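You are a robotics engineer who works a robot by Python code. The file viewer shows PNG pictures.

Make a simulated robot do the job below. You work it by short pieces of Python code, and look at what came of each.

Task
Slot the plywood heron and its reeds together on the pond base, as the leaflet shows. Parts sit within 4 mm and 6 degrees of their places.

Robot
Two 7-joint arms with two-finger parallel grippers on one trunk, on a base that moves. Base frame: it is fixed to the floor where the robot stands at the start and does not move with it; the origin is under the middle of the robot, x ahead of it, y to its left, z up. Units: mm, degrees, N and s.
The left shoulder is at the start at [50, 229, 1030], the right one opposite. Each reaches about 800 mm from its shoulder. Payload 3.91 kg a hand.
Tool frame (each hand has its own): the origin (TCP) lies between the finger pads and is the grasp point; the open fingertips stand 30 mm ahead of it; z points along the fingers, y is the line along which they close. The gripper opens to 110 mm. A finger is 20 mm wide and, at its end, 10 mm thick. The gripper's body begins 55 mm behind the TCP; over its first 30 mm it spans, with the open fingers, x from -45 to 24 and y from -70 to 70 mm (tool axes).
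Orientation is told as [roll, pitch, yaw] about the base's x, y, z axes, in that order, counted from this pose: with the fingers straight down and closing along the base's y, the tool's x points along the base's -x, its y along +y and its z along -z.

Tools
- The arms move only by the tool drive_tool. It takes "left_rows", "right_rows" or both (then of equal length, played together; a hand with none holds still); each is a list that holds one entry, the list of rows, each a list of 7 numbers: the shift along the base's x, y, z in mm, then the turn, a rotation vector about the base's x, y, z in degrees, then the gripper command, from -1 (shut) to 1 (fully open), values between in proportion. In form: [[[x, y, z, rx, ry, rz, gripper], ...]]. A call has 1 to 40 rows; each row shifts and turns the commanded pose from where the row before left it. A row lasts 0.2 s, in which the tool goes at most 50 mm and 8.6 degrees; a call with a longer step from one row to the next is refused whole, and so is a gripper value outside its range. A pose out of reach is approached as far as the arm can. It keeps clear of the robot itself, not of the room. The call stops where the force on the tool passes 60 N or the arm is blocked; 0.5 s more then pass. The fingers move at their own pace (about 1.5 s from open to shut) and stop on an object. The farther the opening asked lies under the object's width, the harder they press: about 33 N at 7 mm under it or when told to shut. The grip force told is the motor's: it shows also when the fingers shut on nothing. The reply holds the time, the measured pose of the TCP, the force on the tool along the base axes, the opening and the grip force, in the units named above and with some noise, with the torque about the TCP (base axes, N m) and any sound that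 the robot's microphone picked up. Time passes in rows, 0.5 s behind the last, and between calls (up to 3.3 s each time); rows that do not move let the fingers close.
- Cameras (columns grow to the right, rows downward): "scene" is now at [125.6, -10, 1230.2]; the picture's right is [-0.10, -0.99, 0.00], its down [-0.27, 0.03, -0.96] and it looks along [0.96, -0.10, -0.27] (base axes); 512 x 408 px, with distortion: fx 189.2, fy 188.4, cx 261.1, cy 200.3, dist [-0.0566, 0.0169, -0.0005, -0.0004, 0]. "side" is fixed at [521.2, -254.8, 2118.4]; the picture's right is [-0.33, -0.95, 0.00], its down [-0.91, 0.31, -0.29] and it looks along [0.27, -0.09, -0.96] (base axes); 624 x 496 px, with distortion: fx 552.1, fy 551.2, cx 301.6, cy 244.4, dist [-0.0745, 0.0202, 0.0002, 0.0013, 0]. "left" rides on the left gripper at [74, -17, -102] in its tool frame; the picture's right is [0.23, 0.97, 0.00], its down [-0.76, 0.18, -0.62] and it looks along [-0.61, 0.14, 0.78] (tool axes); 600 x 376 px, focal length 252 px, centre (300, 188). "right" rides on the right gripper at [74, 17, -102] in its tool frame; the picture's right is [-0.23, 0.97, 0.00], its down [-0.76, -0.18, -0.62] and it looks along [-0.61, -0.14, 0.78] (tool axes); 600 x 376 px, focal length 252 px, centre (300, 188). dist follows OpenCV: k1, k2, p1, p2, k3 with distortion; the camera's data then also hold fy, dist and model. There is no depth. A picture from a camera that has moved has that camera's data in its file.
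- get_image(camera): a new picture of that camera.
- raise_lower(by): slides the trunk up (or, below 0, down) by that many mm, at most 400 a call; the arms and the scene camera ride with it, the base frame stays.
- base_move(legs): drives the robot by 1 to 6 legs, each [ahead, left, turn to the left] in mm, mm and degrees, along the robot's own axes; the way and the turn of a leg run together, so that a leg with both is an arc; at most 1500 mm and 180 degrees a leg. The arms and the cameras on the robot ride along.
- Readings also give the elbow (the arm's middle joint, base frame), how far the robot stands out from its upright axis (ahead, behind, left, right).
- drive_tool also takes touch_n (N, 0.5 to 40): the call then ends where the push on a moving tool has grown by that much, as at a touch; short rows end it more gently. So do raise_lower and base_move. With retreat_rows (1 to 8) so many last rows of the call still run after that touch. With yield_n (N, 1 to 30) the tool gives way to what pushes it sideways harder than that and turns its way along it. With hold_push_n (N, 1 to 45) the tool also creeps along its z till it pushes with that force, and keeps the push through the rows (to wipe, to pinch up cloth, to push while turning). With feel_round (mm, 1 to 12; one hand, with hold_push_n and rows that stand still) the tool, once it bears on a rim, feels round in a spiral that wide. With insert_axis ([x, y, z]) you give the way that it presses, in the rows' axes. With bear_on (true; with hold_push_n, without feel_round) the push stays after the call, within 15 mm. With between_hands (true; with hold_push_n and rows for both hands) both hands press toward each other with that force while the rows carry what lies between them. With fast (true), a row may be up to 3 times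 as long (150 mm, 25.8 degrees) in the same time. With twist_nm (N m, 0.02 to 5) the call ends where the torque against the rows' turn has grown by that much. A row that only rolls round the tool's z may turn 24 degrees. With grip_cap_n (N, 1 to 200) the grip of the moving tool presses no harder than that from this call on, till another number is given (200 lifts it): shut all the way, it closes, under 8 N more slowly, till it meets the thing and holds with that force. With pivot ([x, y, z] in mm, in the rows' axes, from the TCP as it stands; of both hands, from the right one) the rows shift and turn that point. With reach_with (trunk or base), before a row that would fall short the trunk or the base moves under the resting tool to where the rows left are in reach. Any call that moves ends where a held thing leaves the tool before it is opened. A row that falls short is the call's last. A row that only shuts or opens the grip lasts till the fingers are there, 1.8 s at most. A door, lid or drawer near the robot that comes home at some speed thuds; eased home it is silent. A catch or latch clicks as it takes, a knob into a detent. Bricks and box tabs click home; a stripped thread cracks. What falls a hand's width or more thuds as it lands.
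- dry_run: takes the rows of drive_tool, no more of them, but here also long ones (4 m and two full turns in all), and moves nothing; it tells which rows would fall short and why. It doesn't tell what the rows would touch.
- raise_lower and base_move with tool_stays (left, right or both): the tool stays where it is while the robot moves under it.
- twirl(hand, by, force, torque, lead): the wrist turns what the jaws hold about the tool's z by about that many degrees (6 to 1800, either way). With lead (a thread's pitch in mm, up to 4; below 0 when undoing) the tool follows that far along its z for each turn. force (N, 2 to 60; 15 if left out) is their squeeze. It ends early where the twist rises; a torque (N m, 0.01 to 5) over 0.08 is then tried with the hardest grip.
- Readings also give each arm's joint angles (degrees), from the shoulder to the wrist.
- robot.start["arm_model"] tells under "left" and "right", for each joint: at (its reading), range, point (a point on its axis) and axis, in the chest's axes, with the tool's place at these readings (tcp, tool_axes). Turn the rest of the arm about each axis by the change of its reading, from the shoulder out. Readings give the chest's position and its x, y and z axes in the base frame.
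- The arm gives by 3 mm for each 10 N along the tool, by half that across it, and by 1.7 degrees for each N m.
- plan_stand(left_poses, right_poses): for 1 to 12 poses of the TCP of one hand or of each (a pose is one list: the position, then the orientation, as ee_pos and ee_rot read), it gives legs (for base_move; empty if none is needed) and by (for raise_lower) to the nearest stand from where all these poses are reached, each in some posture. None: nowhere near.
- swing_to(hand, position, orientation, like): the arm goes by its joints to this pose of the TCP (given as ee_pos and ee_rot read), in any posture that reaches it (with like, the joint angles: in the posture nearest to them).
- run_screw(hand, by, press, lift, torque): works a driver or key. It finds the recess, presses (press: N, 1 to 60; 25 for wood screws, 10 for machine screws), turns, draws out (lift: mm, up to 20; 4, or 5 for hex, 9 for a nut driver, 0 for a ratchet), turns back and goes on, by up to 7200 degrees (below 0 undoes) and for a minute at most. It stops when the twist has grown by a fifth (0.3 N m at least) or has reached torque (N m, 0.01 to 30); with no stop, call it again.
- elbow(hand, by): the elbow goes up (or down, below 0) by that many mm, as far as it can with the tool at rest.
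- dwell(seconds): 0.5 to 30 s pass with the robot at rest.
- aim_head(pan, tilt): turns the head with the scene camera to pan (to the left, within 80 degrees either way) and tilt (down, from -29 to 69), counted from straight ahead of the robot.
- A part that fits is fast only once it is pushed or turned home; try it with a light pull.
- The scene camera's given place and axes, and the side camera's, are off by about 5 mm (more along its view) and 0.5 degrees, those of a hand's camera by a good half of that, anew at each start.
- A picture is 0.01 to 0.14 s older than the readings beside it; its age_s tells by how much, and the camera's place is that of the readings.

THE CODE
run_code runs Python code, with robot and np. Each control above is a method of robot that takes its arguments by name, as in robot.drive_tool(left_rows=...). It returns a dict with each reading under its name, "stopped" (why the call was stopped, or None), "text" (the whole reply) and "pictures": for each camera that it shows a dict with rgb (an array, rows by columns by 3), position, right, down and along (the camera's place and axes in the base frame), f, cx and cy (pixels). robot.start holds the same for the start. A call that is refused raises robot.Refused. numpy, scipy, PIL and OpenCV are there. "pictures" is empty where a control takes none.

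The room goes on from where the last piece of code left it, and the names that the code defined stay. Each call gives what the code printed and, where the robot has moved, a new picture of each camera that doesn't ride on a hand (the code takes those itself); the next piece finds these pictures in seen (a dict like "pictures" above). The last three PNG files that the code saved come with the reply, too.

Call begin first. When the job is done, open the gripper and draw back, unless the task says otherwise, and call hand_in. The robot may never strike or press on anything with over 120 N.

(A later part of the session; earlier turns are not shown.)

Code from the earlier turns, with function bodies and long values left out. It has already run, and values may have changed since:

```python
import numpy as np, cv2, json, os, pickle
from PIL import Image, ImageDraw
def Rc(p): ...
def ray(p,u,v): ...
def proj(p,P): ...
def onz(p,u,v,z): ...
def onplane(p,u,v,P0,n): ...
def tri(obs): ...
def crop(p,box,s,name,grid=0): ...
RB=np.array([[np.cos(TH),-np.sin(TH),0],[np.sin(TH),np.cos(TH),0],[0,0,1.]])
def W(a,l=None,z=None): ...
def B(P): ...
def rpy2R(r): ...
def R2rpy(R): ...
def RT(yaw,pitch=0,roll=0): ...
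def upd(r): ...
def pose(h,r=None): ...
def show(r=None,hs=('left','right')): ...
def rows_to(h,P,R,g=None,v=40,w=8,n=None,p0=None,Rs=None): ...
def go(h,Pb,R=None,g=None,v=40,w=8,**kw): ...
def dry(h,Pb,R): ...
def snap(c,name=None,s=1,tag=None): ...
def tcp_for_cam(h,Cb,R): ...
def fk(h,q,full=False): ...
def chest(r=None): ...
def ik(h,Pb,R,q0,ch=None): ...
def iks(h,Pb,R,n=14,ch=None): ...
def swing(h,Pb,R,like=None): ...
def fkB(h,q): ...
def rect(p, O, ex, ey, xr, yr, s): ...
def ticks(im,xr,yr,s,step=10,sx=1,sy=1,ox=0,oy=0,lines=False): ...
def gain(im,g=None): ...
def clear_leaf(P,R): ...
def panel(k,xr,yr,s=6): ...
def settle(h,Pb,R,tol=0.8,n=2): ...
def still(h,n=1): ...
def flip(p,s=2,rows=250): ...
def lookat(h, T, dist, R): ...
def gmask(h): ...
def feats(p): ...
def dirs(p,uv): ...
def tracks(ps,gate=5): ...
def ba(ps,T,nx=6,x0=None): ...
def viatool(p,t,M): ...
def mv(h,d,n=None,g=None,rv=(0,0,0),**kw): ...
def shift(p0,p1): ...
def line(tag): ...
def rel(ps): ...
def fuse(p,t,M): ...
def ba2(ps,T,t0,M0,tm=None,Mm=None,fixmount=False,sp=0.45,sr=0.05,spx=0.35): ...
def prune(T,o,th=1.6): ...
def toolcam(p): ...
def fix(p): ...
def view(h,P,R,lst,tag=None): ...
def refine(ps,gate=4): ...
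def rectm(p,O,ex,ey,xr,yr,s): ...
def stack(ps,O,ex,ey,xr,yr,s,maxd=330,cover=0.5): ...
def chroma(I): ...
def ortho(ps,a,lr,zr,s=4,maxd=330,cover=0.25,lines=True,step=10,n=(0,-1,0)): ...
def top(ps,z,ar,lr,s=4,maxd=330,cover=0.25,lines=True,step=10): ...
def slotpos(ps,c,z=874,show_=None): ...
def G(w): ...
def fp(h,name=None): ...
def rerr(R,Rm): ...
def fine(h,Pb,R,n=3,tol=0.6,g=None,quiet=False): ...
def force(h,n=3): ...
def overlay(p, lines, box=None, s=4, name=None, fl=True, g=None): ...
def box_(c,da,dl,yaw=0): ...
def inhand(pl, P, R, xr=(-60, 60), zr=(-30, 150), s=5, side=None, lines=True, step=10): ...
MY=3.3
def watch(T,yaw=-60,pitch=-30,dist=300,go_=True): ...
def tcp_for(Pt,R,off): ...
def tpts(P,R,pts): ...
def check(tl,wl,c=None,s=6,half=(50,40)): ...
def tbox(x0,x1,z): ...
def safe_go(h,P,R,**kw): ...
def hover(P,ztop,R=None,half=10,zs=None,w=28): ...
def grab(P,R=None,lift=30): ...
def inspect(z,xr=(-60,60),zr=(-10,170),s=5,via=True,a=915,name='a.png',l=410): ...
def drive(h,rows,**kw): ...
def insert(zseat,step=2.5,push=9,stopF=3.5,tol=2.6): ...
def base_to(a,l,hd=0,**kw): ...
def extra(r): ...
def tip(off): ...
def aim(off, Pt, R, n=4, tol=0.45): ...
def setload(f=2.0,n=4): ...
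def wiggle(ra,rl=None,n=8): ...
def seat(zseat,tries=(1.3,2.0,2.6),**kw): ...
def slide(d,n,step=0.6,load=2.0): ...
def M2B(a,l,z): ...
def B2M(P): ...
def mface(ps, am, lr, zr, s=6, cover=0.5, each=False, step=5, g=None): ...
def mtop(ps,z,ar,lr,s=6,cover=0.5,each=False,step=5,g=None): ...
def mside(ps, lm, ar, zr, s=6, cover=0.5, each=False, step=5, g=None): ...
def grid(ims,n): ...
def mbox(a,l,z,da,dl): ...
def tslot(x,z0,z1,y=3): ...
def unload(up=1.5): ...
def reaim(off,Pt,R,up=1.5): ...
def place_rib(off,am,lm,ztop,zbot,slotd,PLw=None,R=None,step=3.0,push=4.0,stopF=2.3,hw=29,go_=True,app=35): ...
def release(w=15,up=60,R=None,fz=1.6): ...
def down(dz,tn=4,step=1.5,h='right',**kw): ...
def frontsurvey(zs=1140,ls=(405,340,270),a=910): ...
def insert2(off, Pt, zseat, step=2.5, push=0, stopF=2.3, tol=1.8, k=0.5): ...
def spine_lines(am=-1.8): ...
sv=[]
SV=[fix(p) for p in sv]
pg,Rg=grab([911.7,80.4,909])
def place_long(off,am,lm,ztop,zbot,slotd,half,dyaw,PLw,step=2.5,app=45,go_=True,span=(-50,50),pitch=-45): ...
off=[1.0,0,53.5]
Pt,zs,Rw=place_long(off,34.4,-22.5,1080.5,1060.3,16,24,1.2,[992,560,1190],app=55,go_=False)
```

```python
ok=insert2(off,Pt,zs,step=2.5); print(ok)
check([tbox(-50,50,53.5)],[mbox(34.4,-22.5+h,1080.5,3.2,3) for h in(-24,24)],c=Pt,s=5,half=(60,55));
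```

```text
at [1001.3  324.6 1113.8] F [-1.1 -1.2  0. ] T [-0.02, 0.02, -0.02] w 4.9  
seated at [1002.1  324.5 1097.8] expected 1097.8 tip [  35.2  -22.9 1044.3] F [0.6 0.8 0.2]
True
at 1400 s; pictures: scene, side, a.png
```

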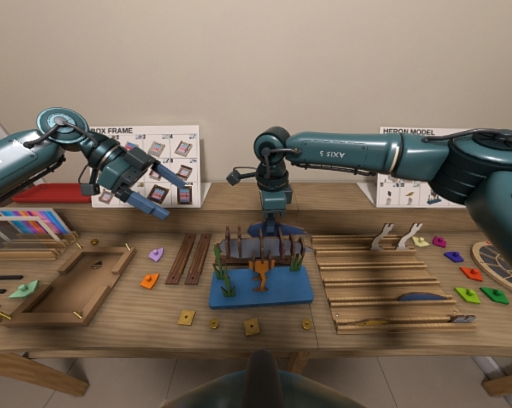

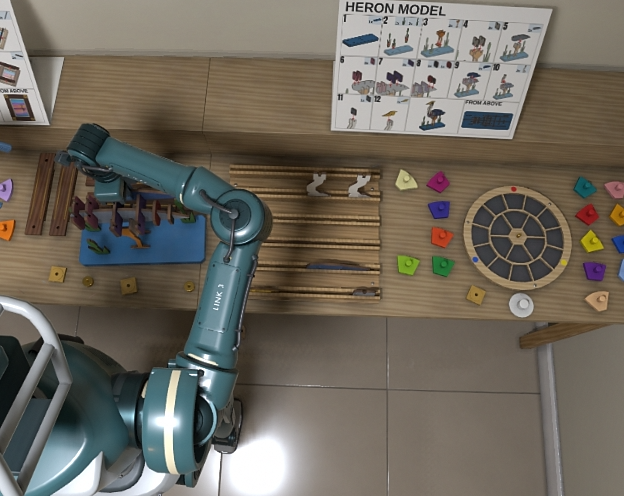

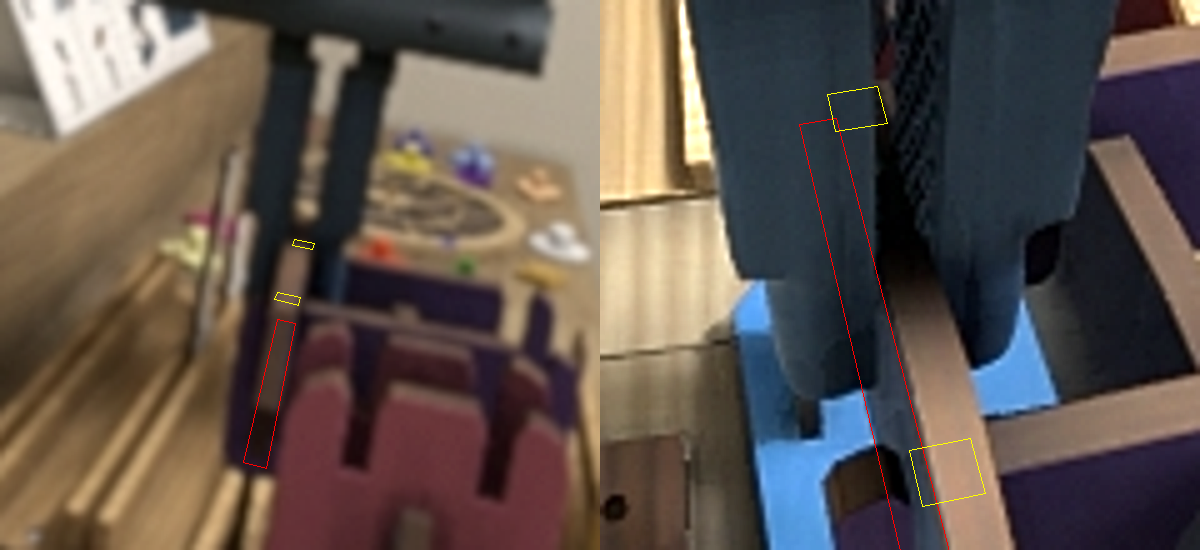

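```python
release(w=15,up=75)
mv('right',[0,0,0],g=1)
sv=[]
for P,R in [([940,325,1170],RT(-87,3)),([925,290,1165],RT(-87,3)),([945,305,1170],RT(-40,0)),([950,305,1170],RT(3,3))]:
    view('right',P,R,sv)
SV=[fix(p) for p in sv]
grid(mtop(SV,1081.5,(-50,45),(-65,20),6,cover=0.4,each=True),2).save('c.png')
safe_go('right',[930,100,1180],RT(-60),g=G(28)); safe_go('right',[912,-100,1100],RT(-90))
hover([911.3,-104.6,909],903,half=10,zs=1020)
pg,Rg=grab([911.2,-104.6,909]); print(R2rpy(RB.T@Rg))
safe_go('right',[912,-80,1120],RT(-90)); safe_go('right',[920,60,1205],RT(-90))
inspect(1205,zr=(-10,70),xr=(-110,70),s=6.5); show()
```

```text
release at [1002.2  324.5 1097.8] [-0.7 -0.7 -0.4]
[] [1001.4  324.3 1172.4]
short by 3.7 []
fine 2 err [-0.  -0.1 -0. ] [0.1 0.3 0.2]
fine 1 err [-0.1  0.8  0.8] [-0.5 -0.2  0.3]
gripped at [ 911.4 -103.8  909.9] F [0.9 0.  0.1] w 4.8
lifted [ 910.  -105.2  938.9] [0.  0.  0.1] []
[  0.2  -0.5 -89.8]
short by 3.5 []
short by 3.2 []
left B [ 916.1  516.  1195.8] rpy [ -0.2 -49.9 -90.1] F [1.1 0.2 0. ] w 109.9 0.1 q [ 76  67 -59 116 -54  71 138] elb [ 710.8  857.1 1221. ]
right B [ 916.5  410.9 1204.7] rpy [0.4 0.  0.3] F [ 0.  -1.2 -0.2] w 4.8 33.0 q [105   4 -80  87 -75 101 -95] elb [ 875.1  119.3 1329.4]
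t 1436.3 robot [525.9 350.7] -0.2 chest z 1243.3 out [461.0, 295.0, 577.0, 295.0] stopped None
at 1436 s; pictures: scene, side, c.png, b.png, a.png
```

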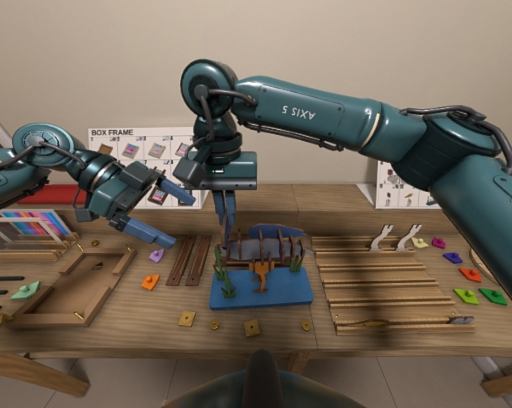

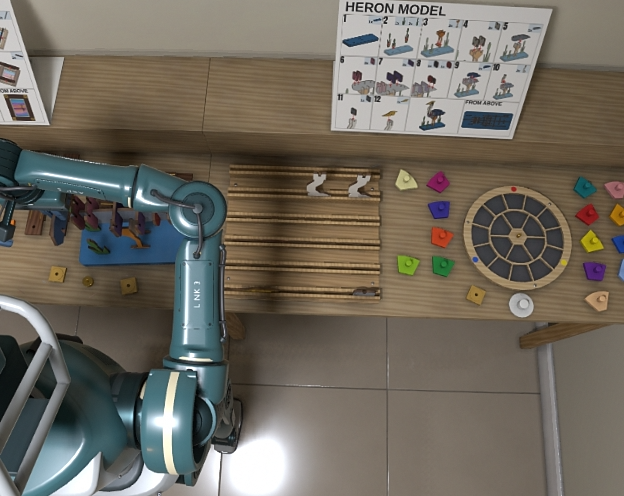

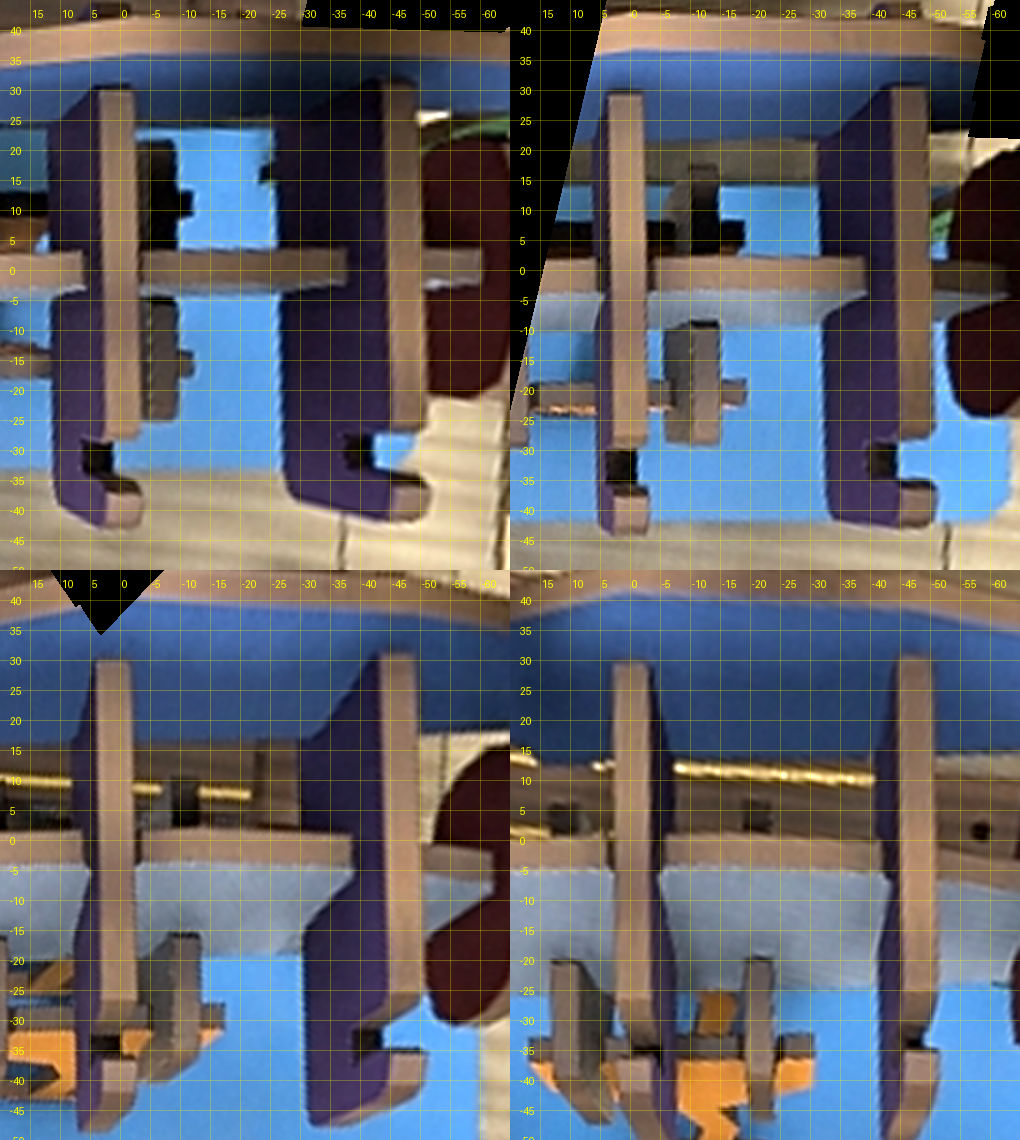

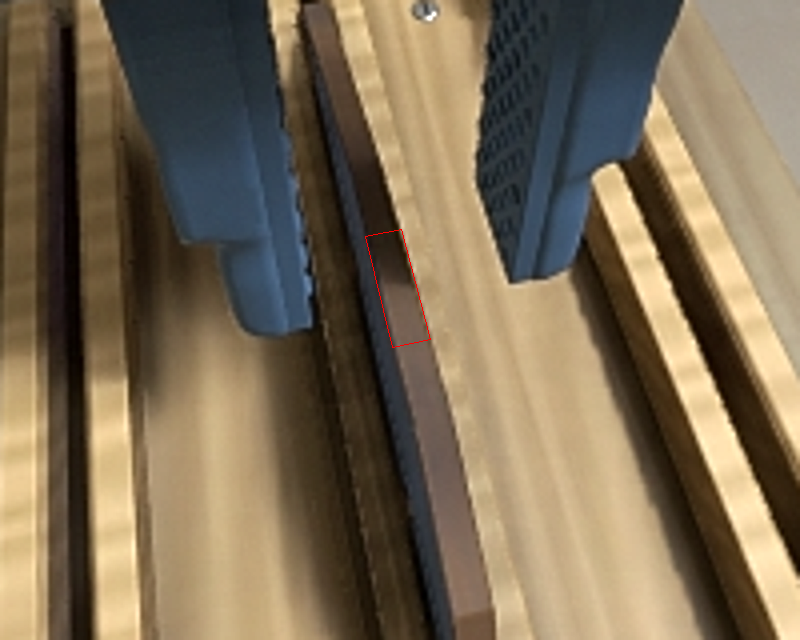

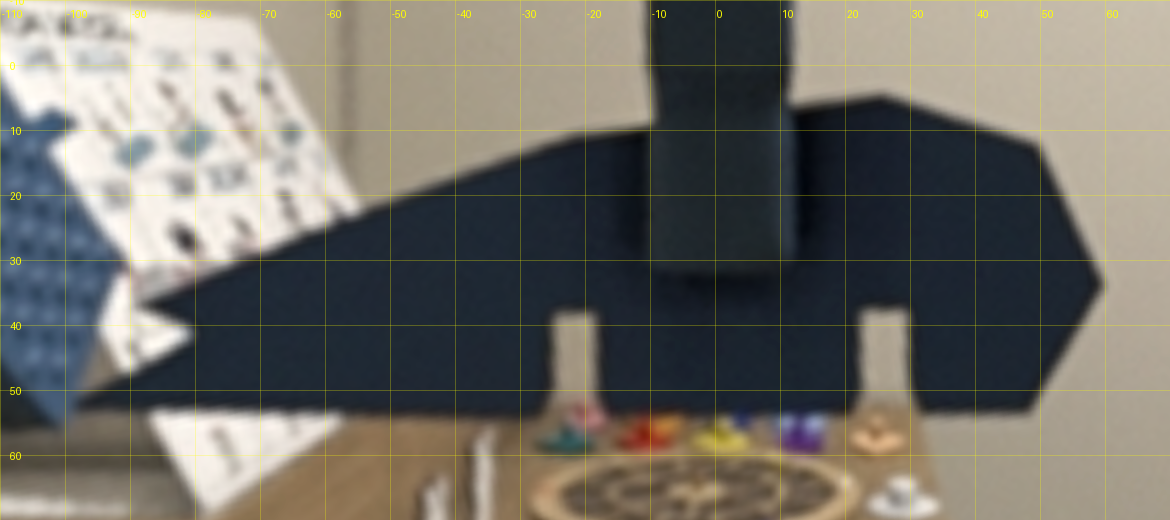

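```python
off=[1.2,0,53.5]
safe_go('right',[930,340,1205],RT(-40))
Pt,zs,ok=place_long(off,-32.4,-23.7,1082,1061.5,16,24,1.3,[925,560,1190],app=60); print(ok)
im=np.array(Image.open('a.png'))
check([tbox(-50,50,53.5)],[mbox(-32.4,-23.7+h,1082,3.2,3) for h in(-24,24)],c=Pt,s=5,half=(60,55)); Image.fromarray(im).save('b.png')
```

```text
aim 4 tip err [ 0.8 -0.3  0.6] rot err [ 0.2 -0.2 -0.1]
seated at [ 935.3  319.8 1099. ] expected 1099.0 tip [ -31.7  -23.4 1045.5] F [ 0.2 -0.7  0.1]
True
at 1480 s; pictures: scene, side, a.png, b.png
```

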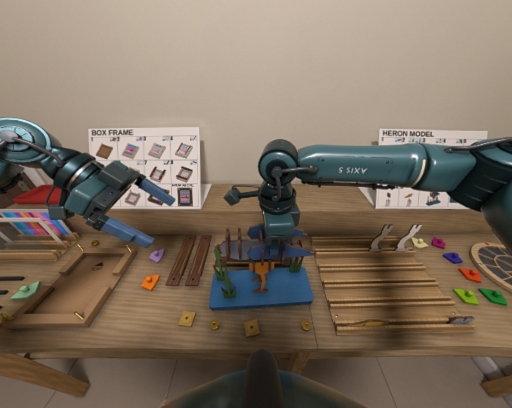

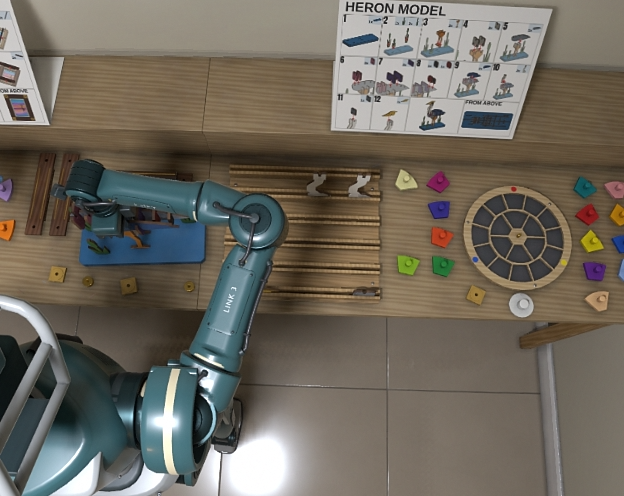

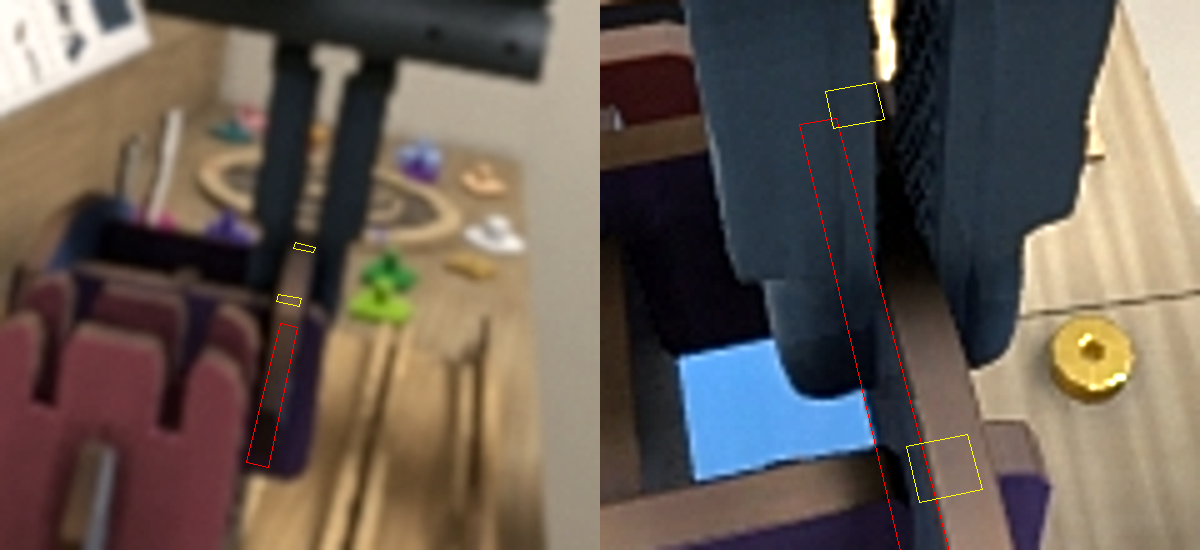

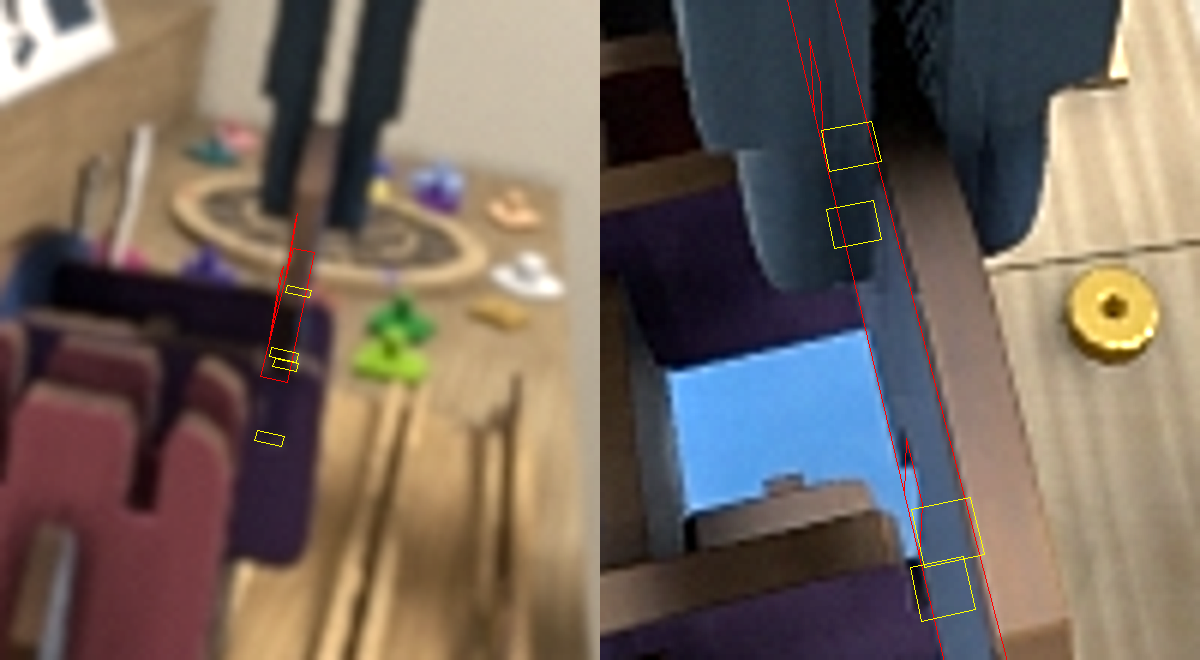

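```python
release(w=15,up=80)
mv('right',[0,0,0],g=1)
safe_go('left',[930,680,1230],RT(-90,-35))
def pinksurvey(z=1180):
    sv=[]
    for P,R in [([945,410,z],RT(-87,3)),([935,385,z],RT(-87,3)),([950,395,z],RT(-40,0)),([960,395,z],RT(3,3))]:
        view('right',P,R,sv)
    return [fix(p) for p in sv]
SV=pinksurvey()
grid(mtop(SV,1097.3,(-35,35),(35,100),8,cover=0.4,each=True),2).save('c.png')
safe_go('right',[960,200,1200],RT(-60),g=G(28)); safe_go('right',[1070,-60,1120],RT(-90))
hover([1092.2,-71.5,1008],1006,half=14,zs=1080); show()
```

```text
release at [ 935.3  319.8 1099. ] [ 0.3 -0.2 -0.6]
[] [ 933.3  319.2 1179.1]
fine 2 err [-0.3 -0.4  0.7] [-0.  -0.1  0.3]
left B [ 929.4  678.  1231.1] rpy [  0.  -34.7 -89.9] F [ 0.1 -0.8 -0.2] w 109.9 0.2 q [ 83  74 -55  98 -56 100 124] elb [ 681.   872.3 1246.5]
right B [1091.5  -72.  1046.2] rpy [  0.1   0.  -89.7] F [-0.4 -0.1  1.1] w 28.3 0.0 q [ 90  49 -93  59 -88  87 -81] elb [ 793.7 -100.4 1249.6]
t 1502.3 robot [525.9 350.7] -0.2 chest z 1248.4 out [623.0, 295.0, 585.0, 511.0] stopped None
at 1502 s; pictures: scene, side, c.png, b.png
```

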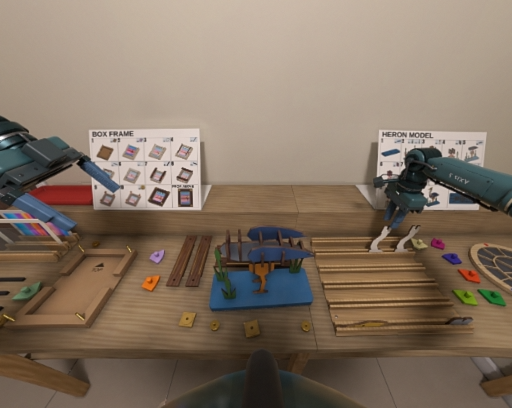

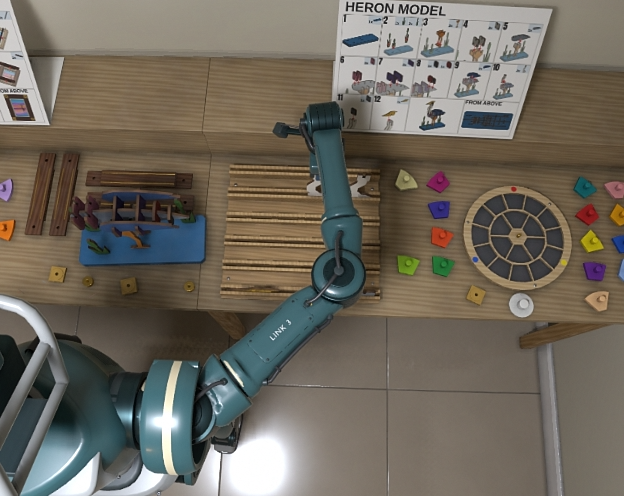

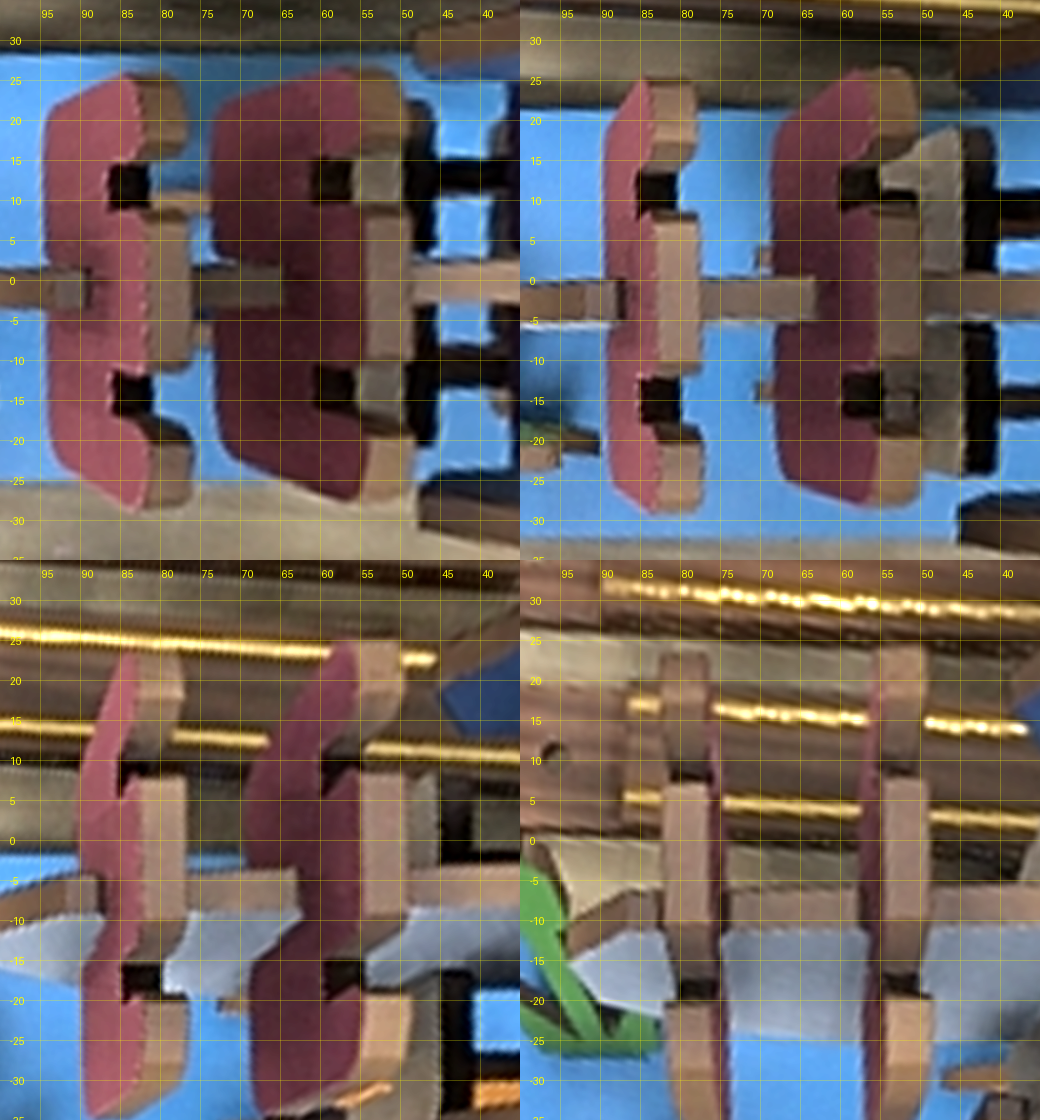

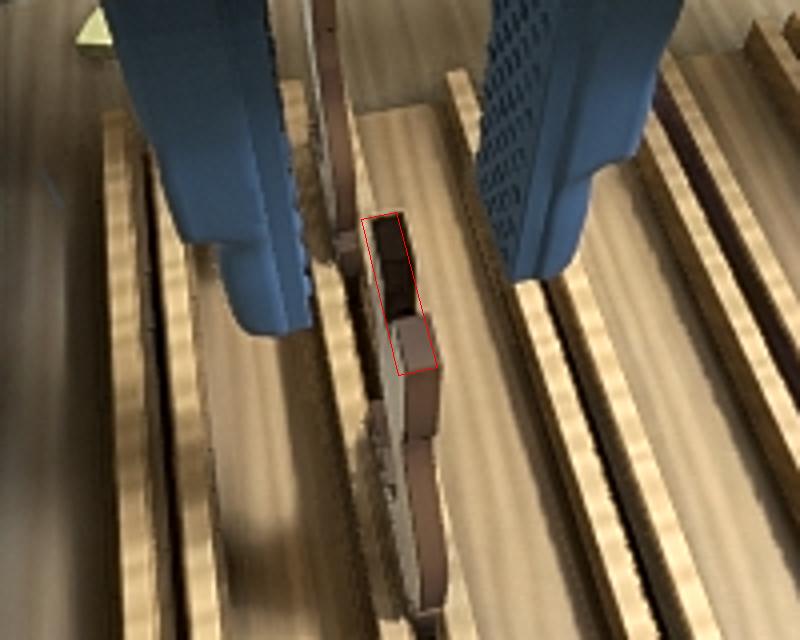

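```python
pg,Rg=grab([1091.7,-71.5,1008]); print(R2rpy(RB.T@Rg))
safe_go('right',[1080,-65,1120],RT(-90)); safe_go('right',[960,40,1280],RT(-90))
upd(robot.raise_lower(by=25))
PL=np.array([917,514,1240.])
inspect(1280,zr=(-10,165),xr=(-55,50),s=6,a=905); show()
```

```text
fine 1 err [1.3 0.8 0.1] [ 0.  -0.2 -0.2]
gripped at [1092.3  -70.4 1007.7] F [-0.1 -0.8  0. ] w 5.2
lifted [1092.3  -71.5 1036.8] [ 1.1 -0.6 -0.5] []
[ -0.1   0.  -90.3]
short by 3.5 []
left B [ 916.7  515.3 1240.2] rpy [ -0.2 -49.8 -89.7] F [ 0.8 -0.  -0.5] w 109.9 0.0 q [ 77  65 -55 115 -54  74 141] elb [ 719.2  852.6 1244.7]
right B [ 905.9  409.  1276.3] rpy [0.1 0.1 0.1] F [-0.9  0.4 -1. ] w 5.2 33.1 q [119   4 -87  83 -62  98 -98] elb [ 848.6  119.5 1415.7]
t 1520.1 robot [525.9 350.7] -0.2 chest z 1264.8 out [461.0, 295.0, 575.0, 295.0] stopped None
at 1520 s; pictures: scene, side, a.png
```

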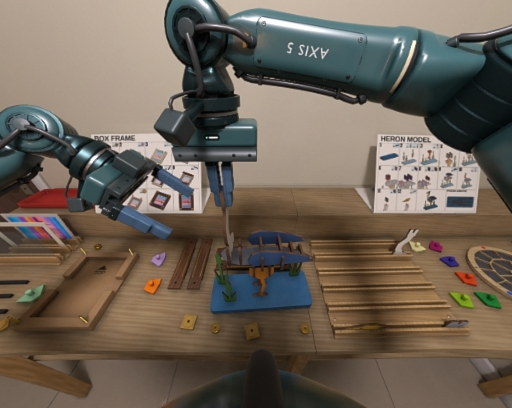

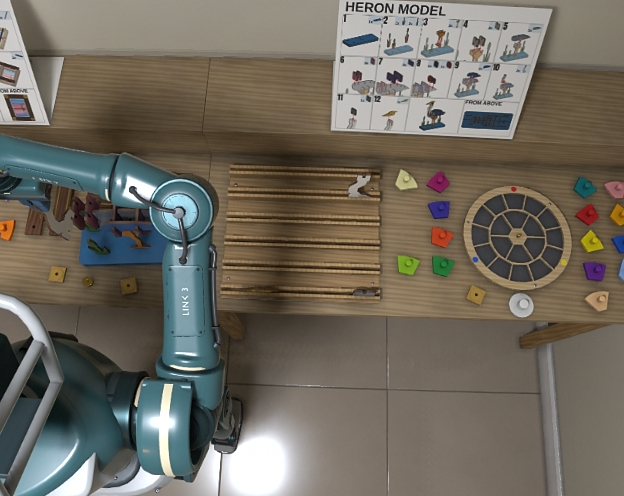

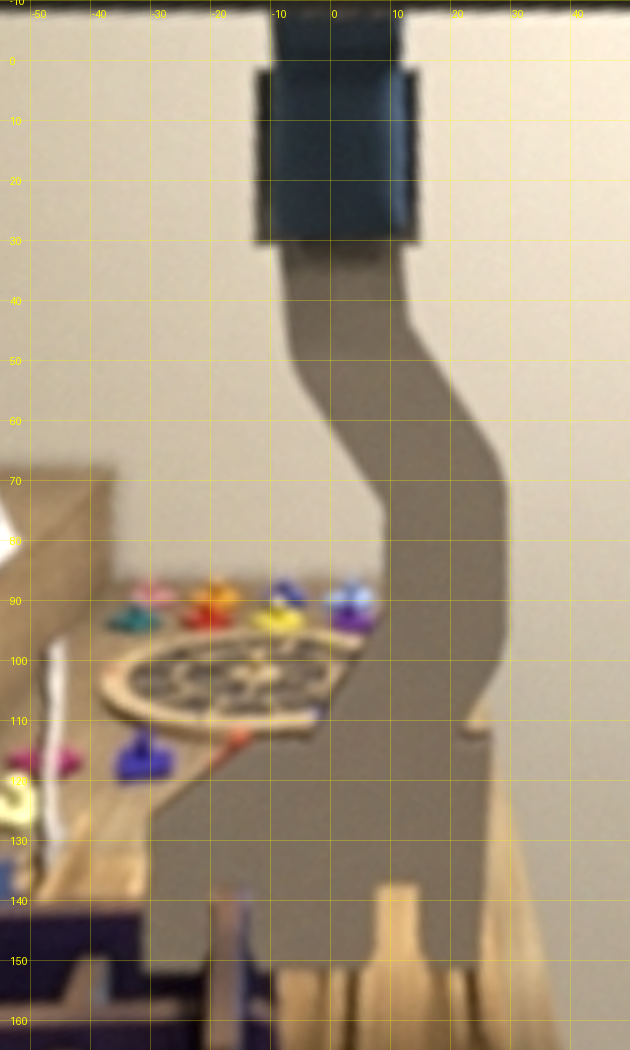

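```python
off=[-4.5,0,151.5]
safe_go('left',[965,620,1190],RT(-87,-45))
safe_go('right',[950,410,1290],RT(-45))
Pt,zs,Rw=place_long(off,12.7,66.1,1097.3,1079.3,14,14,1.4,[968,600,1170],app=35,go_=False,span=(-28,29)); show()
```

```text
aim 4 tip err [0.7 0.2 0.4] rot err [-0.2 -0.1 -0.1]
left B [ 968.4  598.  1170.1] rpy [  0.1 -44.8 -87.2] F [ 1.  -0.1  0.3] w 109.9 0.1 q [ 70  69 -58 102 -57  78 124] elb [ 699.2  862.8 1232. ]
right B [ 974.7  417.2 1252.6] rpy [  0.1  -0.2 -85.4] F [0.2 0.7 0. ] w 5.2 32.9 q [ 122   -2 -102   68  -56   91  -28] elb [ 837.1  150.7 1428.3]
t 1530.3 robot [525.9 350.7] -0.2 chest z 1265.6 out [512.0, 295.0, 579.0, 295.0] stopped None
at 1530 s; pictures: scene, side, a.png
```

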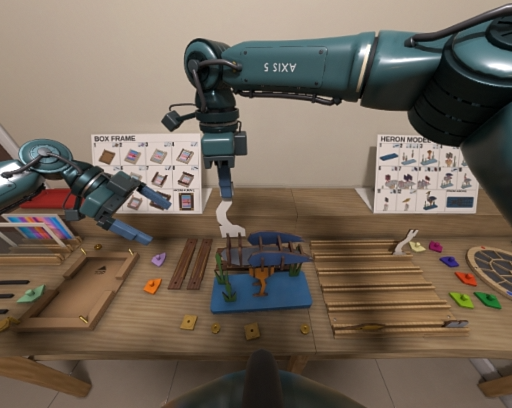

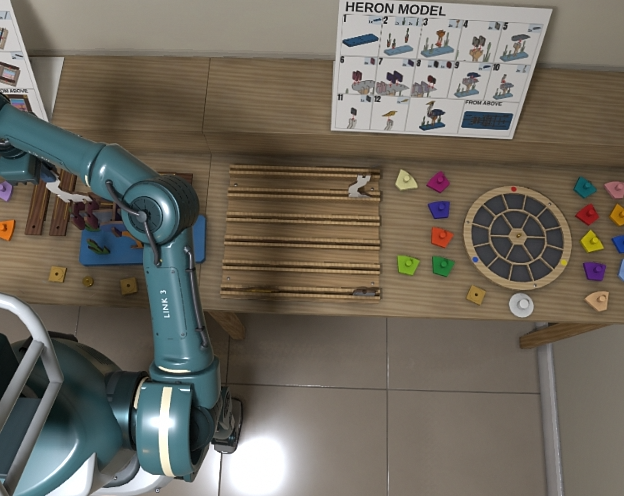

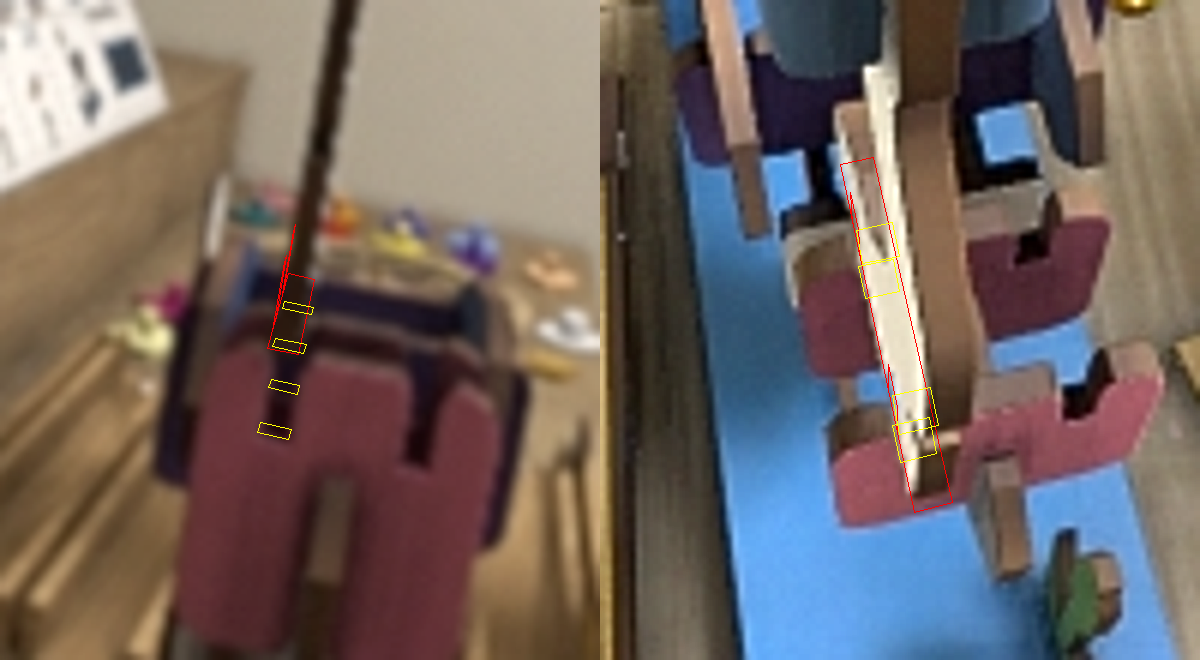

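```python
lib19=r'''
class Watch:
    def __init__(s,Pb,half=(16,12)):
        s.p=fix(snap('left')); u=proj(s.p,W(Pb))[0]; s.c=(int(u[0]),int(u[1])); s.h=half; s.k=np.linalg.norm(B(s.p['position'])-Pb)/s.p['f']
        s.t=s.cut(s.p,0)
    def cut(s,p,m): return p['rgb'][s.c[1]-s.h[1]-m:s.c[1]+s.h[1]+m,s.c[0]-s.h[0]-m:s.c[0]+s.h[0]+m].astype(np.float32)
    def __call__(s):
        p=snap('left'); m=8; r=cv2.matchTemplate(s.cut(p,m),s.t,cv2.TM_CCOEFF_NORMED); y,x=np.unravel_index(r.argmax(),r.shape); fx=fy=0
        if 0<x<2*m: fx=(r[y,x-1]-r[y,x+1])/(2*(r[y,x-1]-2*r[y,x]+r[y,x+1]))
        if 0<y<2*m: fy=(r[y-1,x]-r[y+1,x])/(2*(r[y-1,x]-2*r[y,x]+r[y+1,x]))
        return np.array([x+fx-m,y+fy-m])*s.k,r.max()     # mm: ahead, up (the picture is upside down)
def insert3(off,Pt,zseat,w,step=2.0,stopF=2.3,tol=1.8,k=0.5,sink=1.8):
    bias=np.zeros(3); p,_=fp('right')
    for i in range(45):
        s=min(step,max(0.7,(p[2]-zseat)*0.8))
        r,p,F=down(s,tn=stopF+3,step=step/3); d,q=w(); t=B2M(tip(off)[0])
        print('  ',round(p[2]-zseat,1),t[:2],'model moved',d,round(float(q),2))
        lat=np.array([F[0],F[1],0.])
        if F[2]>stopF or r['stopped'] or d[1]<-sink:
            if p[2]-zseat<tol: break
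            print('blocked',round(p[2]-zseat,1),'mm above the seat; tip',t); return False
        if p[2]<zseat+0.2: break
        e=np.array(Pt)+bias-tip(off)[0]; e[2]=0
        if np.linalg.norm(lat)>1.6: d=np.clip(lat*0.25,-1,1); mv('right',d); bias+=d*0.6
        elif np.abs(e).max()>0.6: mv('right',e*k)
    print('seated at',p,'expected',round(zseat,1),'tip',B2M(tip(off)[0]),'F',F); return True
'''
open('lib19.py','w').write(lib19); exec(lib19)
wt=Watch(M2B(-1.6,90,1050),(30,14))
ok=insert3(off,Pt,zs,wt); print(ok)
check([tbox(-32,25,151.5)],[mbox(12.7,66.1+h,1097.3,3.2,3) for h in(-14,14)],c=Pt,s=5,half=(60,55));
```

```text
33.2 [12.3 66.3] model moved [0. 0.] 1.0
   31.9 [12.9 66.4] model moved [0. 0.] 1.0
   29.2 [12.7 65.7] model moved [0. 0.] 1.0
   27.0 [13.5 66.3] model moved [0. 0.] 1.0
   25.0 [13.3 64.8] model moved [-0.  0.] 1.0
   22.4 [13.9 66.3] model moved [0. 0.] 1.0
   20.0 [11.8 66.7] model moved [0. 0.] 1.0
   18.2 [12.3 66.2] model moved [0. 0.] 1.0
   16.5 [12.4 67.6] model moved [0.  0.1] 1.0
   13.3 [13.2 65.7] model moved [0.  0.1] 1.0
   12.4 [12.2 65.7] model moved [0. 0.] 1.0
   10.6 [11.9 66.2] model moved [0. 0.] 1.0
   7.4 [13.6 66.3] model moved [0. 0.] 1.0
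   5.1 [12.  65.3] model moved [-0.   0.1] 1.0
   3.8 [13.4 65.9] model moved [ 0. -0.] 1.0
   1.2 [13.4 66. ] model moved [ 0. -0.] 1.0
   1.5 [13.  65.9] model moved [-0. -0.] 0.99
   -0.3 [13.  65.9] model moved [ 0.  -0.1] 0.99
seated at [ 974.   418.  1216.5] expected 1216.8 tip [  13.    65.9 1065. ] F [-0.1  0.2  0. ]
True
at 1567 s; pictures: scene, side, a.png
```

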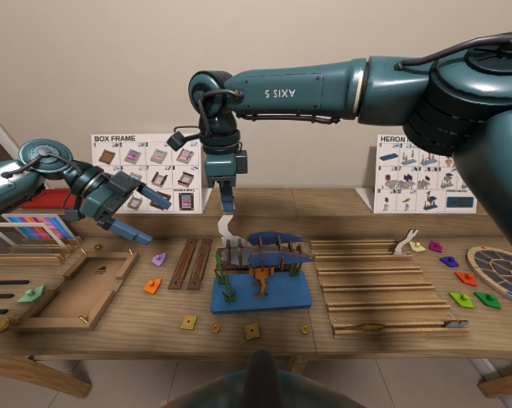

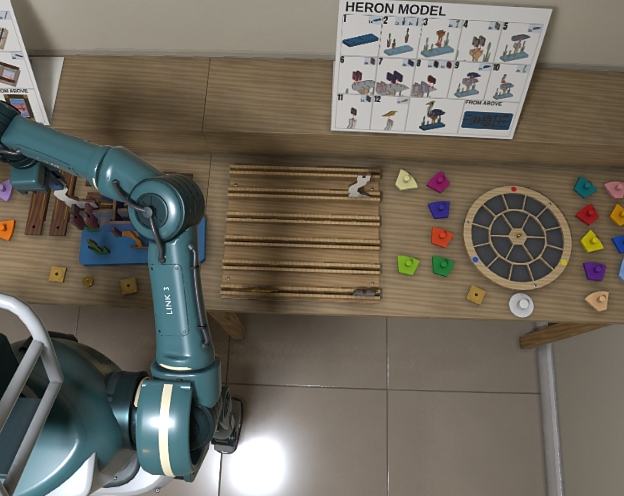

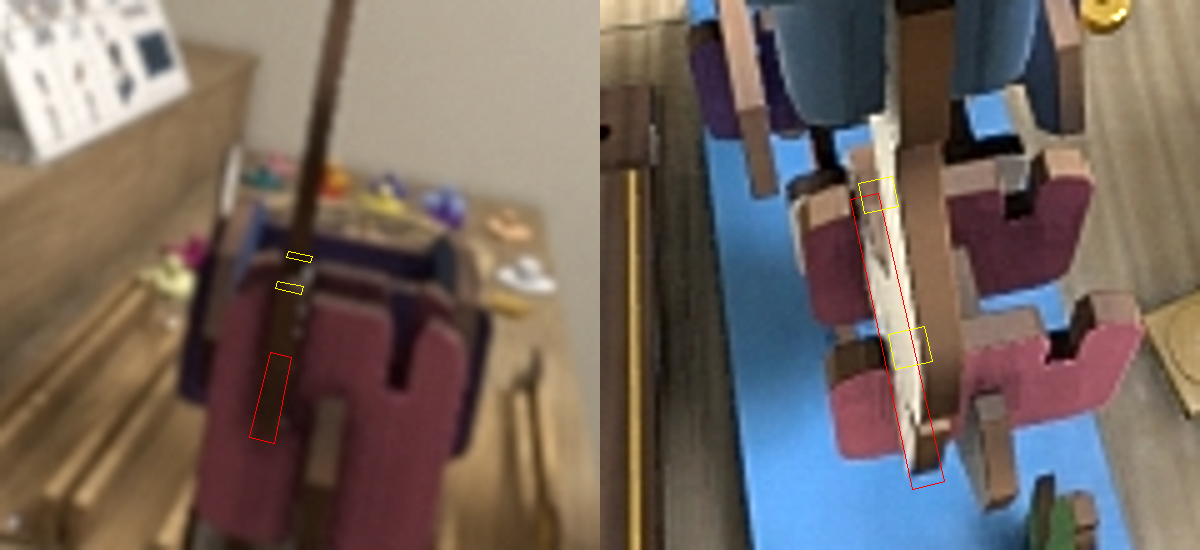

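```python
release(w=16,up=65)
print(wt())
safe_go('right',[930,300,1285],RT(-90),g=G(28)); safe_go('right',[980,0,1200],RT(-90)); safe_go('right',[1070,-160,1110],RT(-90))
hover([1091.5,-169.5,1008],1006,half=14,zs=1070); show(hs=['right'])
pg,Rg=grab([1091.3,-169.5,1008]); print(R2rpy(RB.T@Rg))
safe_go('right',[1070,-150,1110],RT(-90)); safe_go('right',[930,40,1280],RT(-90))
inspect(1280,zr=(-10,165),xr=(-55,50),s=6,a=900); show()
```

```text
release at [ 974.   418.  1216.5] [ 0.1 -0.4 -0.7]
[] [ 973.   418.3 1281. ]
(array([ 0. , -0.1]), np.float32(0.9916435))
short by 4.2 []
short by 3.6 []
short by 3.7 []
short by 4.6 []
fine 2 err [ 0.7  0.7 -0.3] [-0.1  0.1 -0.2]
right B [1091.6 -169.5 1046.2] rpy [ -0.1  -0.1 -90.2] F [-0.6  0.3 -0.4] w 28.4 0.1 q [  94   46 -114   36  -72   81 -102] elb [ 802.4  -88.6 1280.2]
t 1580.0 robot [525.9 350.7] -0.2 chest z 1266.4 out [623.0, 295.0, 579.0, 563.0] stopped None
fine 1 err [-0.5  0.9 -0.3] [ 0.2 -0.2  0.1]
gripped at [1090.6 -168.6 1007.7] F [-0.4  0.9 -0.8] w 5.3
lifted [1090.1 -169.9 1036.9] [ 0.7  0.6 -0.1] []
[  0.1   0.2 -89.9]
short by 3.9 []
short by 4.1 []
short by 4.0 []
short by 4.0 []
left B [ 916.3  517.9 1237.6] rpy [ -0.1 -49.9 -89.7] F [ 0.4  0.8 -0.4] w 109.9 0.1 q [ 78  66 -56 115 -53  73 140] elb [ 717.6  854.8 1247.2]
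right B [ 903.8  409.  1280.3] rpy [0.  0.1 0.3] F [ 0.4 -0.  -0.7] w 5.3 32.9 q [121   4 -88  84 -60  97 -99] elb [ 841.3  115.7 1422.4]
t 1596.7 robot [525.9 350.7] -0.2 chest z 1265.4 out [460.0, 295.0, 576.0, 295.0] stopped None
at 1597 s; pictures: scene, side, b.png, a.png
```

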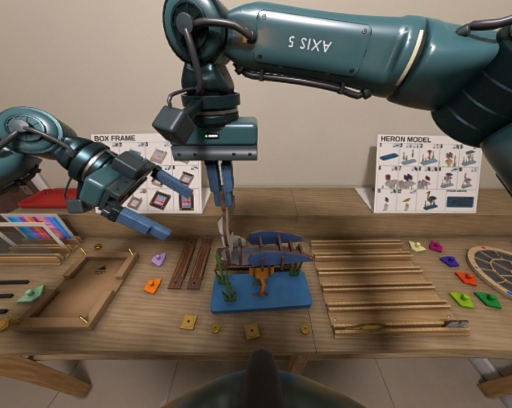

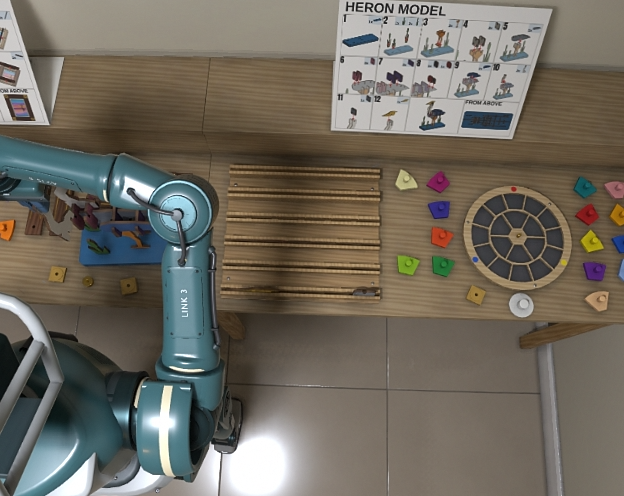

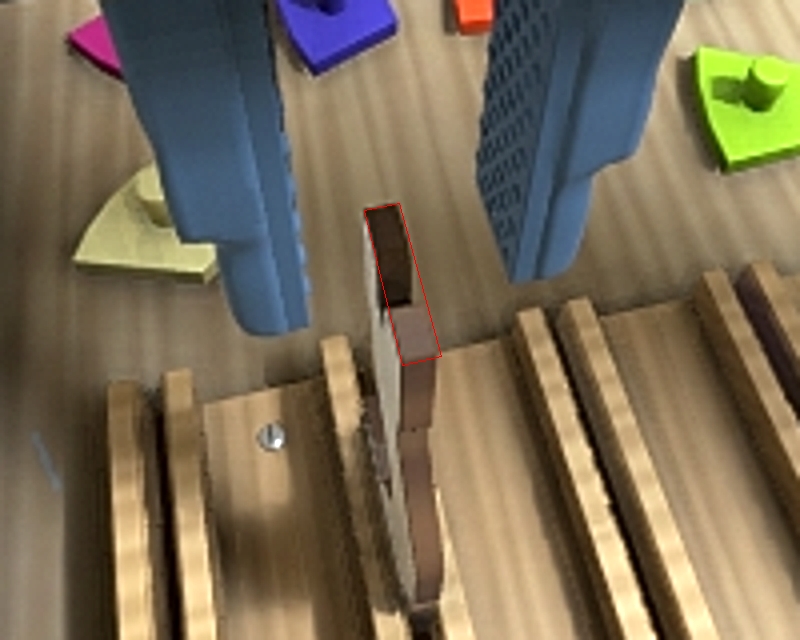

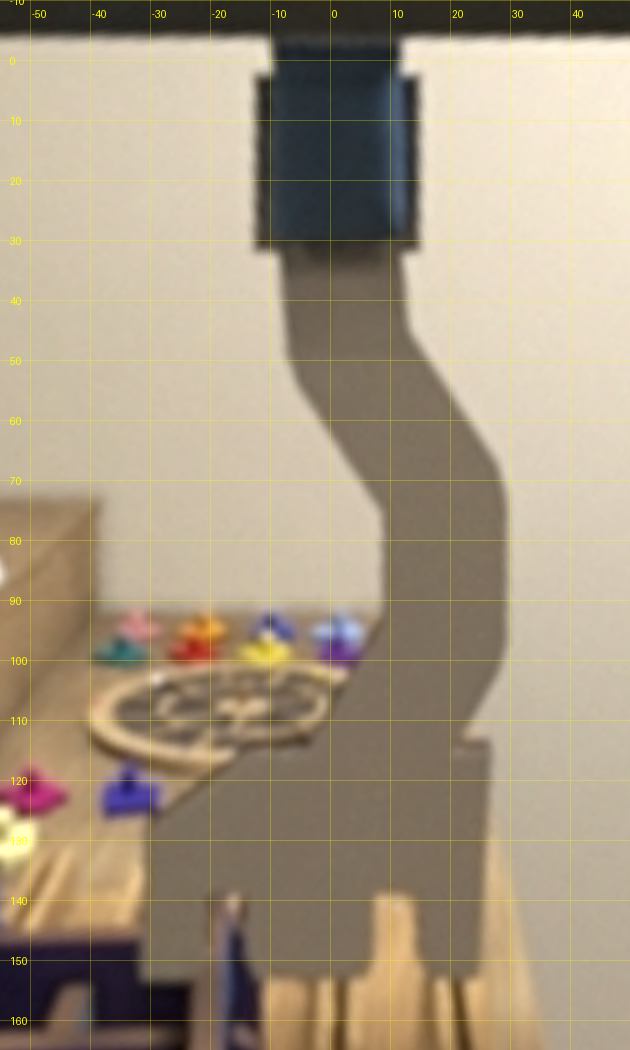

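```python
off=[-5.0,0,151.5]
safe_go('left',[945,620,1190],RT(-87,-45))
safe_go('right',[905,412,1285],RT(-45)); safe_go('right',[915,415,1285],RT(-85.3))
Pt,zs,Rw=place_long(off,-15.3,66.1,1097.3,1079.3,14,14,1.4,[942,600,1170],app=30,go_=False,span=(-28,29))
wt=Watch(M2B(-1.6,90,1050),(30,14))
ok=insert3(off,Pt,zs,wt); print(ok)
```

```text
short by 3.4 []
aim 2 tip err [-0.3  0.   0.9] rot err [ 0.2 -0.1  0.2]
   34.2 [-15.6  67.3] model moved [0. 0.] 1.0
   30.9 [-14.7  65.4] model moved [0. 0.] 1.0
   28.0 [-15.   66.2] model moved [-0. -0.] 1.0
   26.9 [-14.2  66.8] model moved [-0. -0.] 1.0
   25.1 [-15.3  66.4] model moved [-0. -0.] 1.0
   22.5 [-15.7  65.5] model moved [-0. -0.] 0.99
   20.4 [-16.1  66.4] model moved [-0. -0.] 0.99
   17.9 [-16.4  66.2] model moved [-0. -0.] 0.99
   16.6 [-15.1  66.3] model moved [-0. -0.] 0.99
   14.0 [-14.7  66.7] model moved [-0.  -0.1] 0.99
   11.3 [-15.2  65.9] model moved [-0.  -0.1] 0.99
   9.7 [-15.5  66.6] model moved [-0.1 -0.1] 0.98
   8.4 [-15.   66.2] model moved [-0.1 -0.1] 0.98
   5.7 [-15.8  65.4] model moved [-0.1 -0.2] 0.98
   3.1 [-15.   66.6] model moved [-0.1 -0.3] 0.97
   0.6 [-14.6  66.1] model moved [-0.1 -0.2] 0.96
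  at [ 946.6  416.  1217.5] F [-0.4  0.2  1.4] T [0.01, 0.0, 0.04] w 5.3  
   0.7 [-14.5  66.1] model moved [-0.1 -0.3] 0.96
   0.1 [-16.   66.1] model moved [-0.3 -0.3] 0.95
seated at [ 945.3  415.8 1216.9] expected 1216.8 tip [ -16.    66.1 1065.4] F [-0.1 -0.5  0.6]
True
at 1640 s; pictures: scene, side, a.png
```

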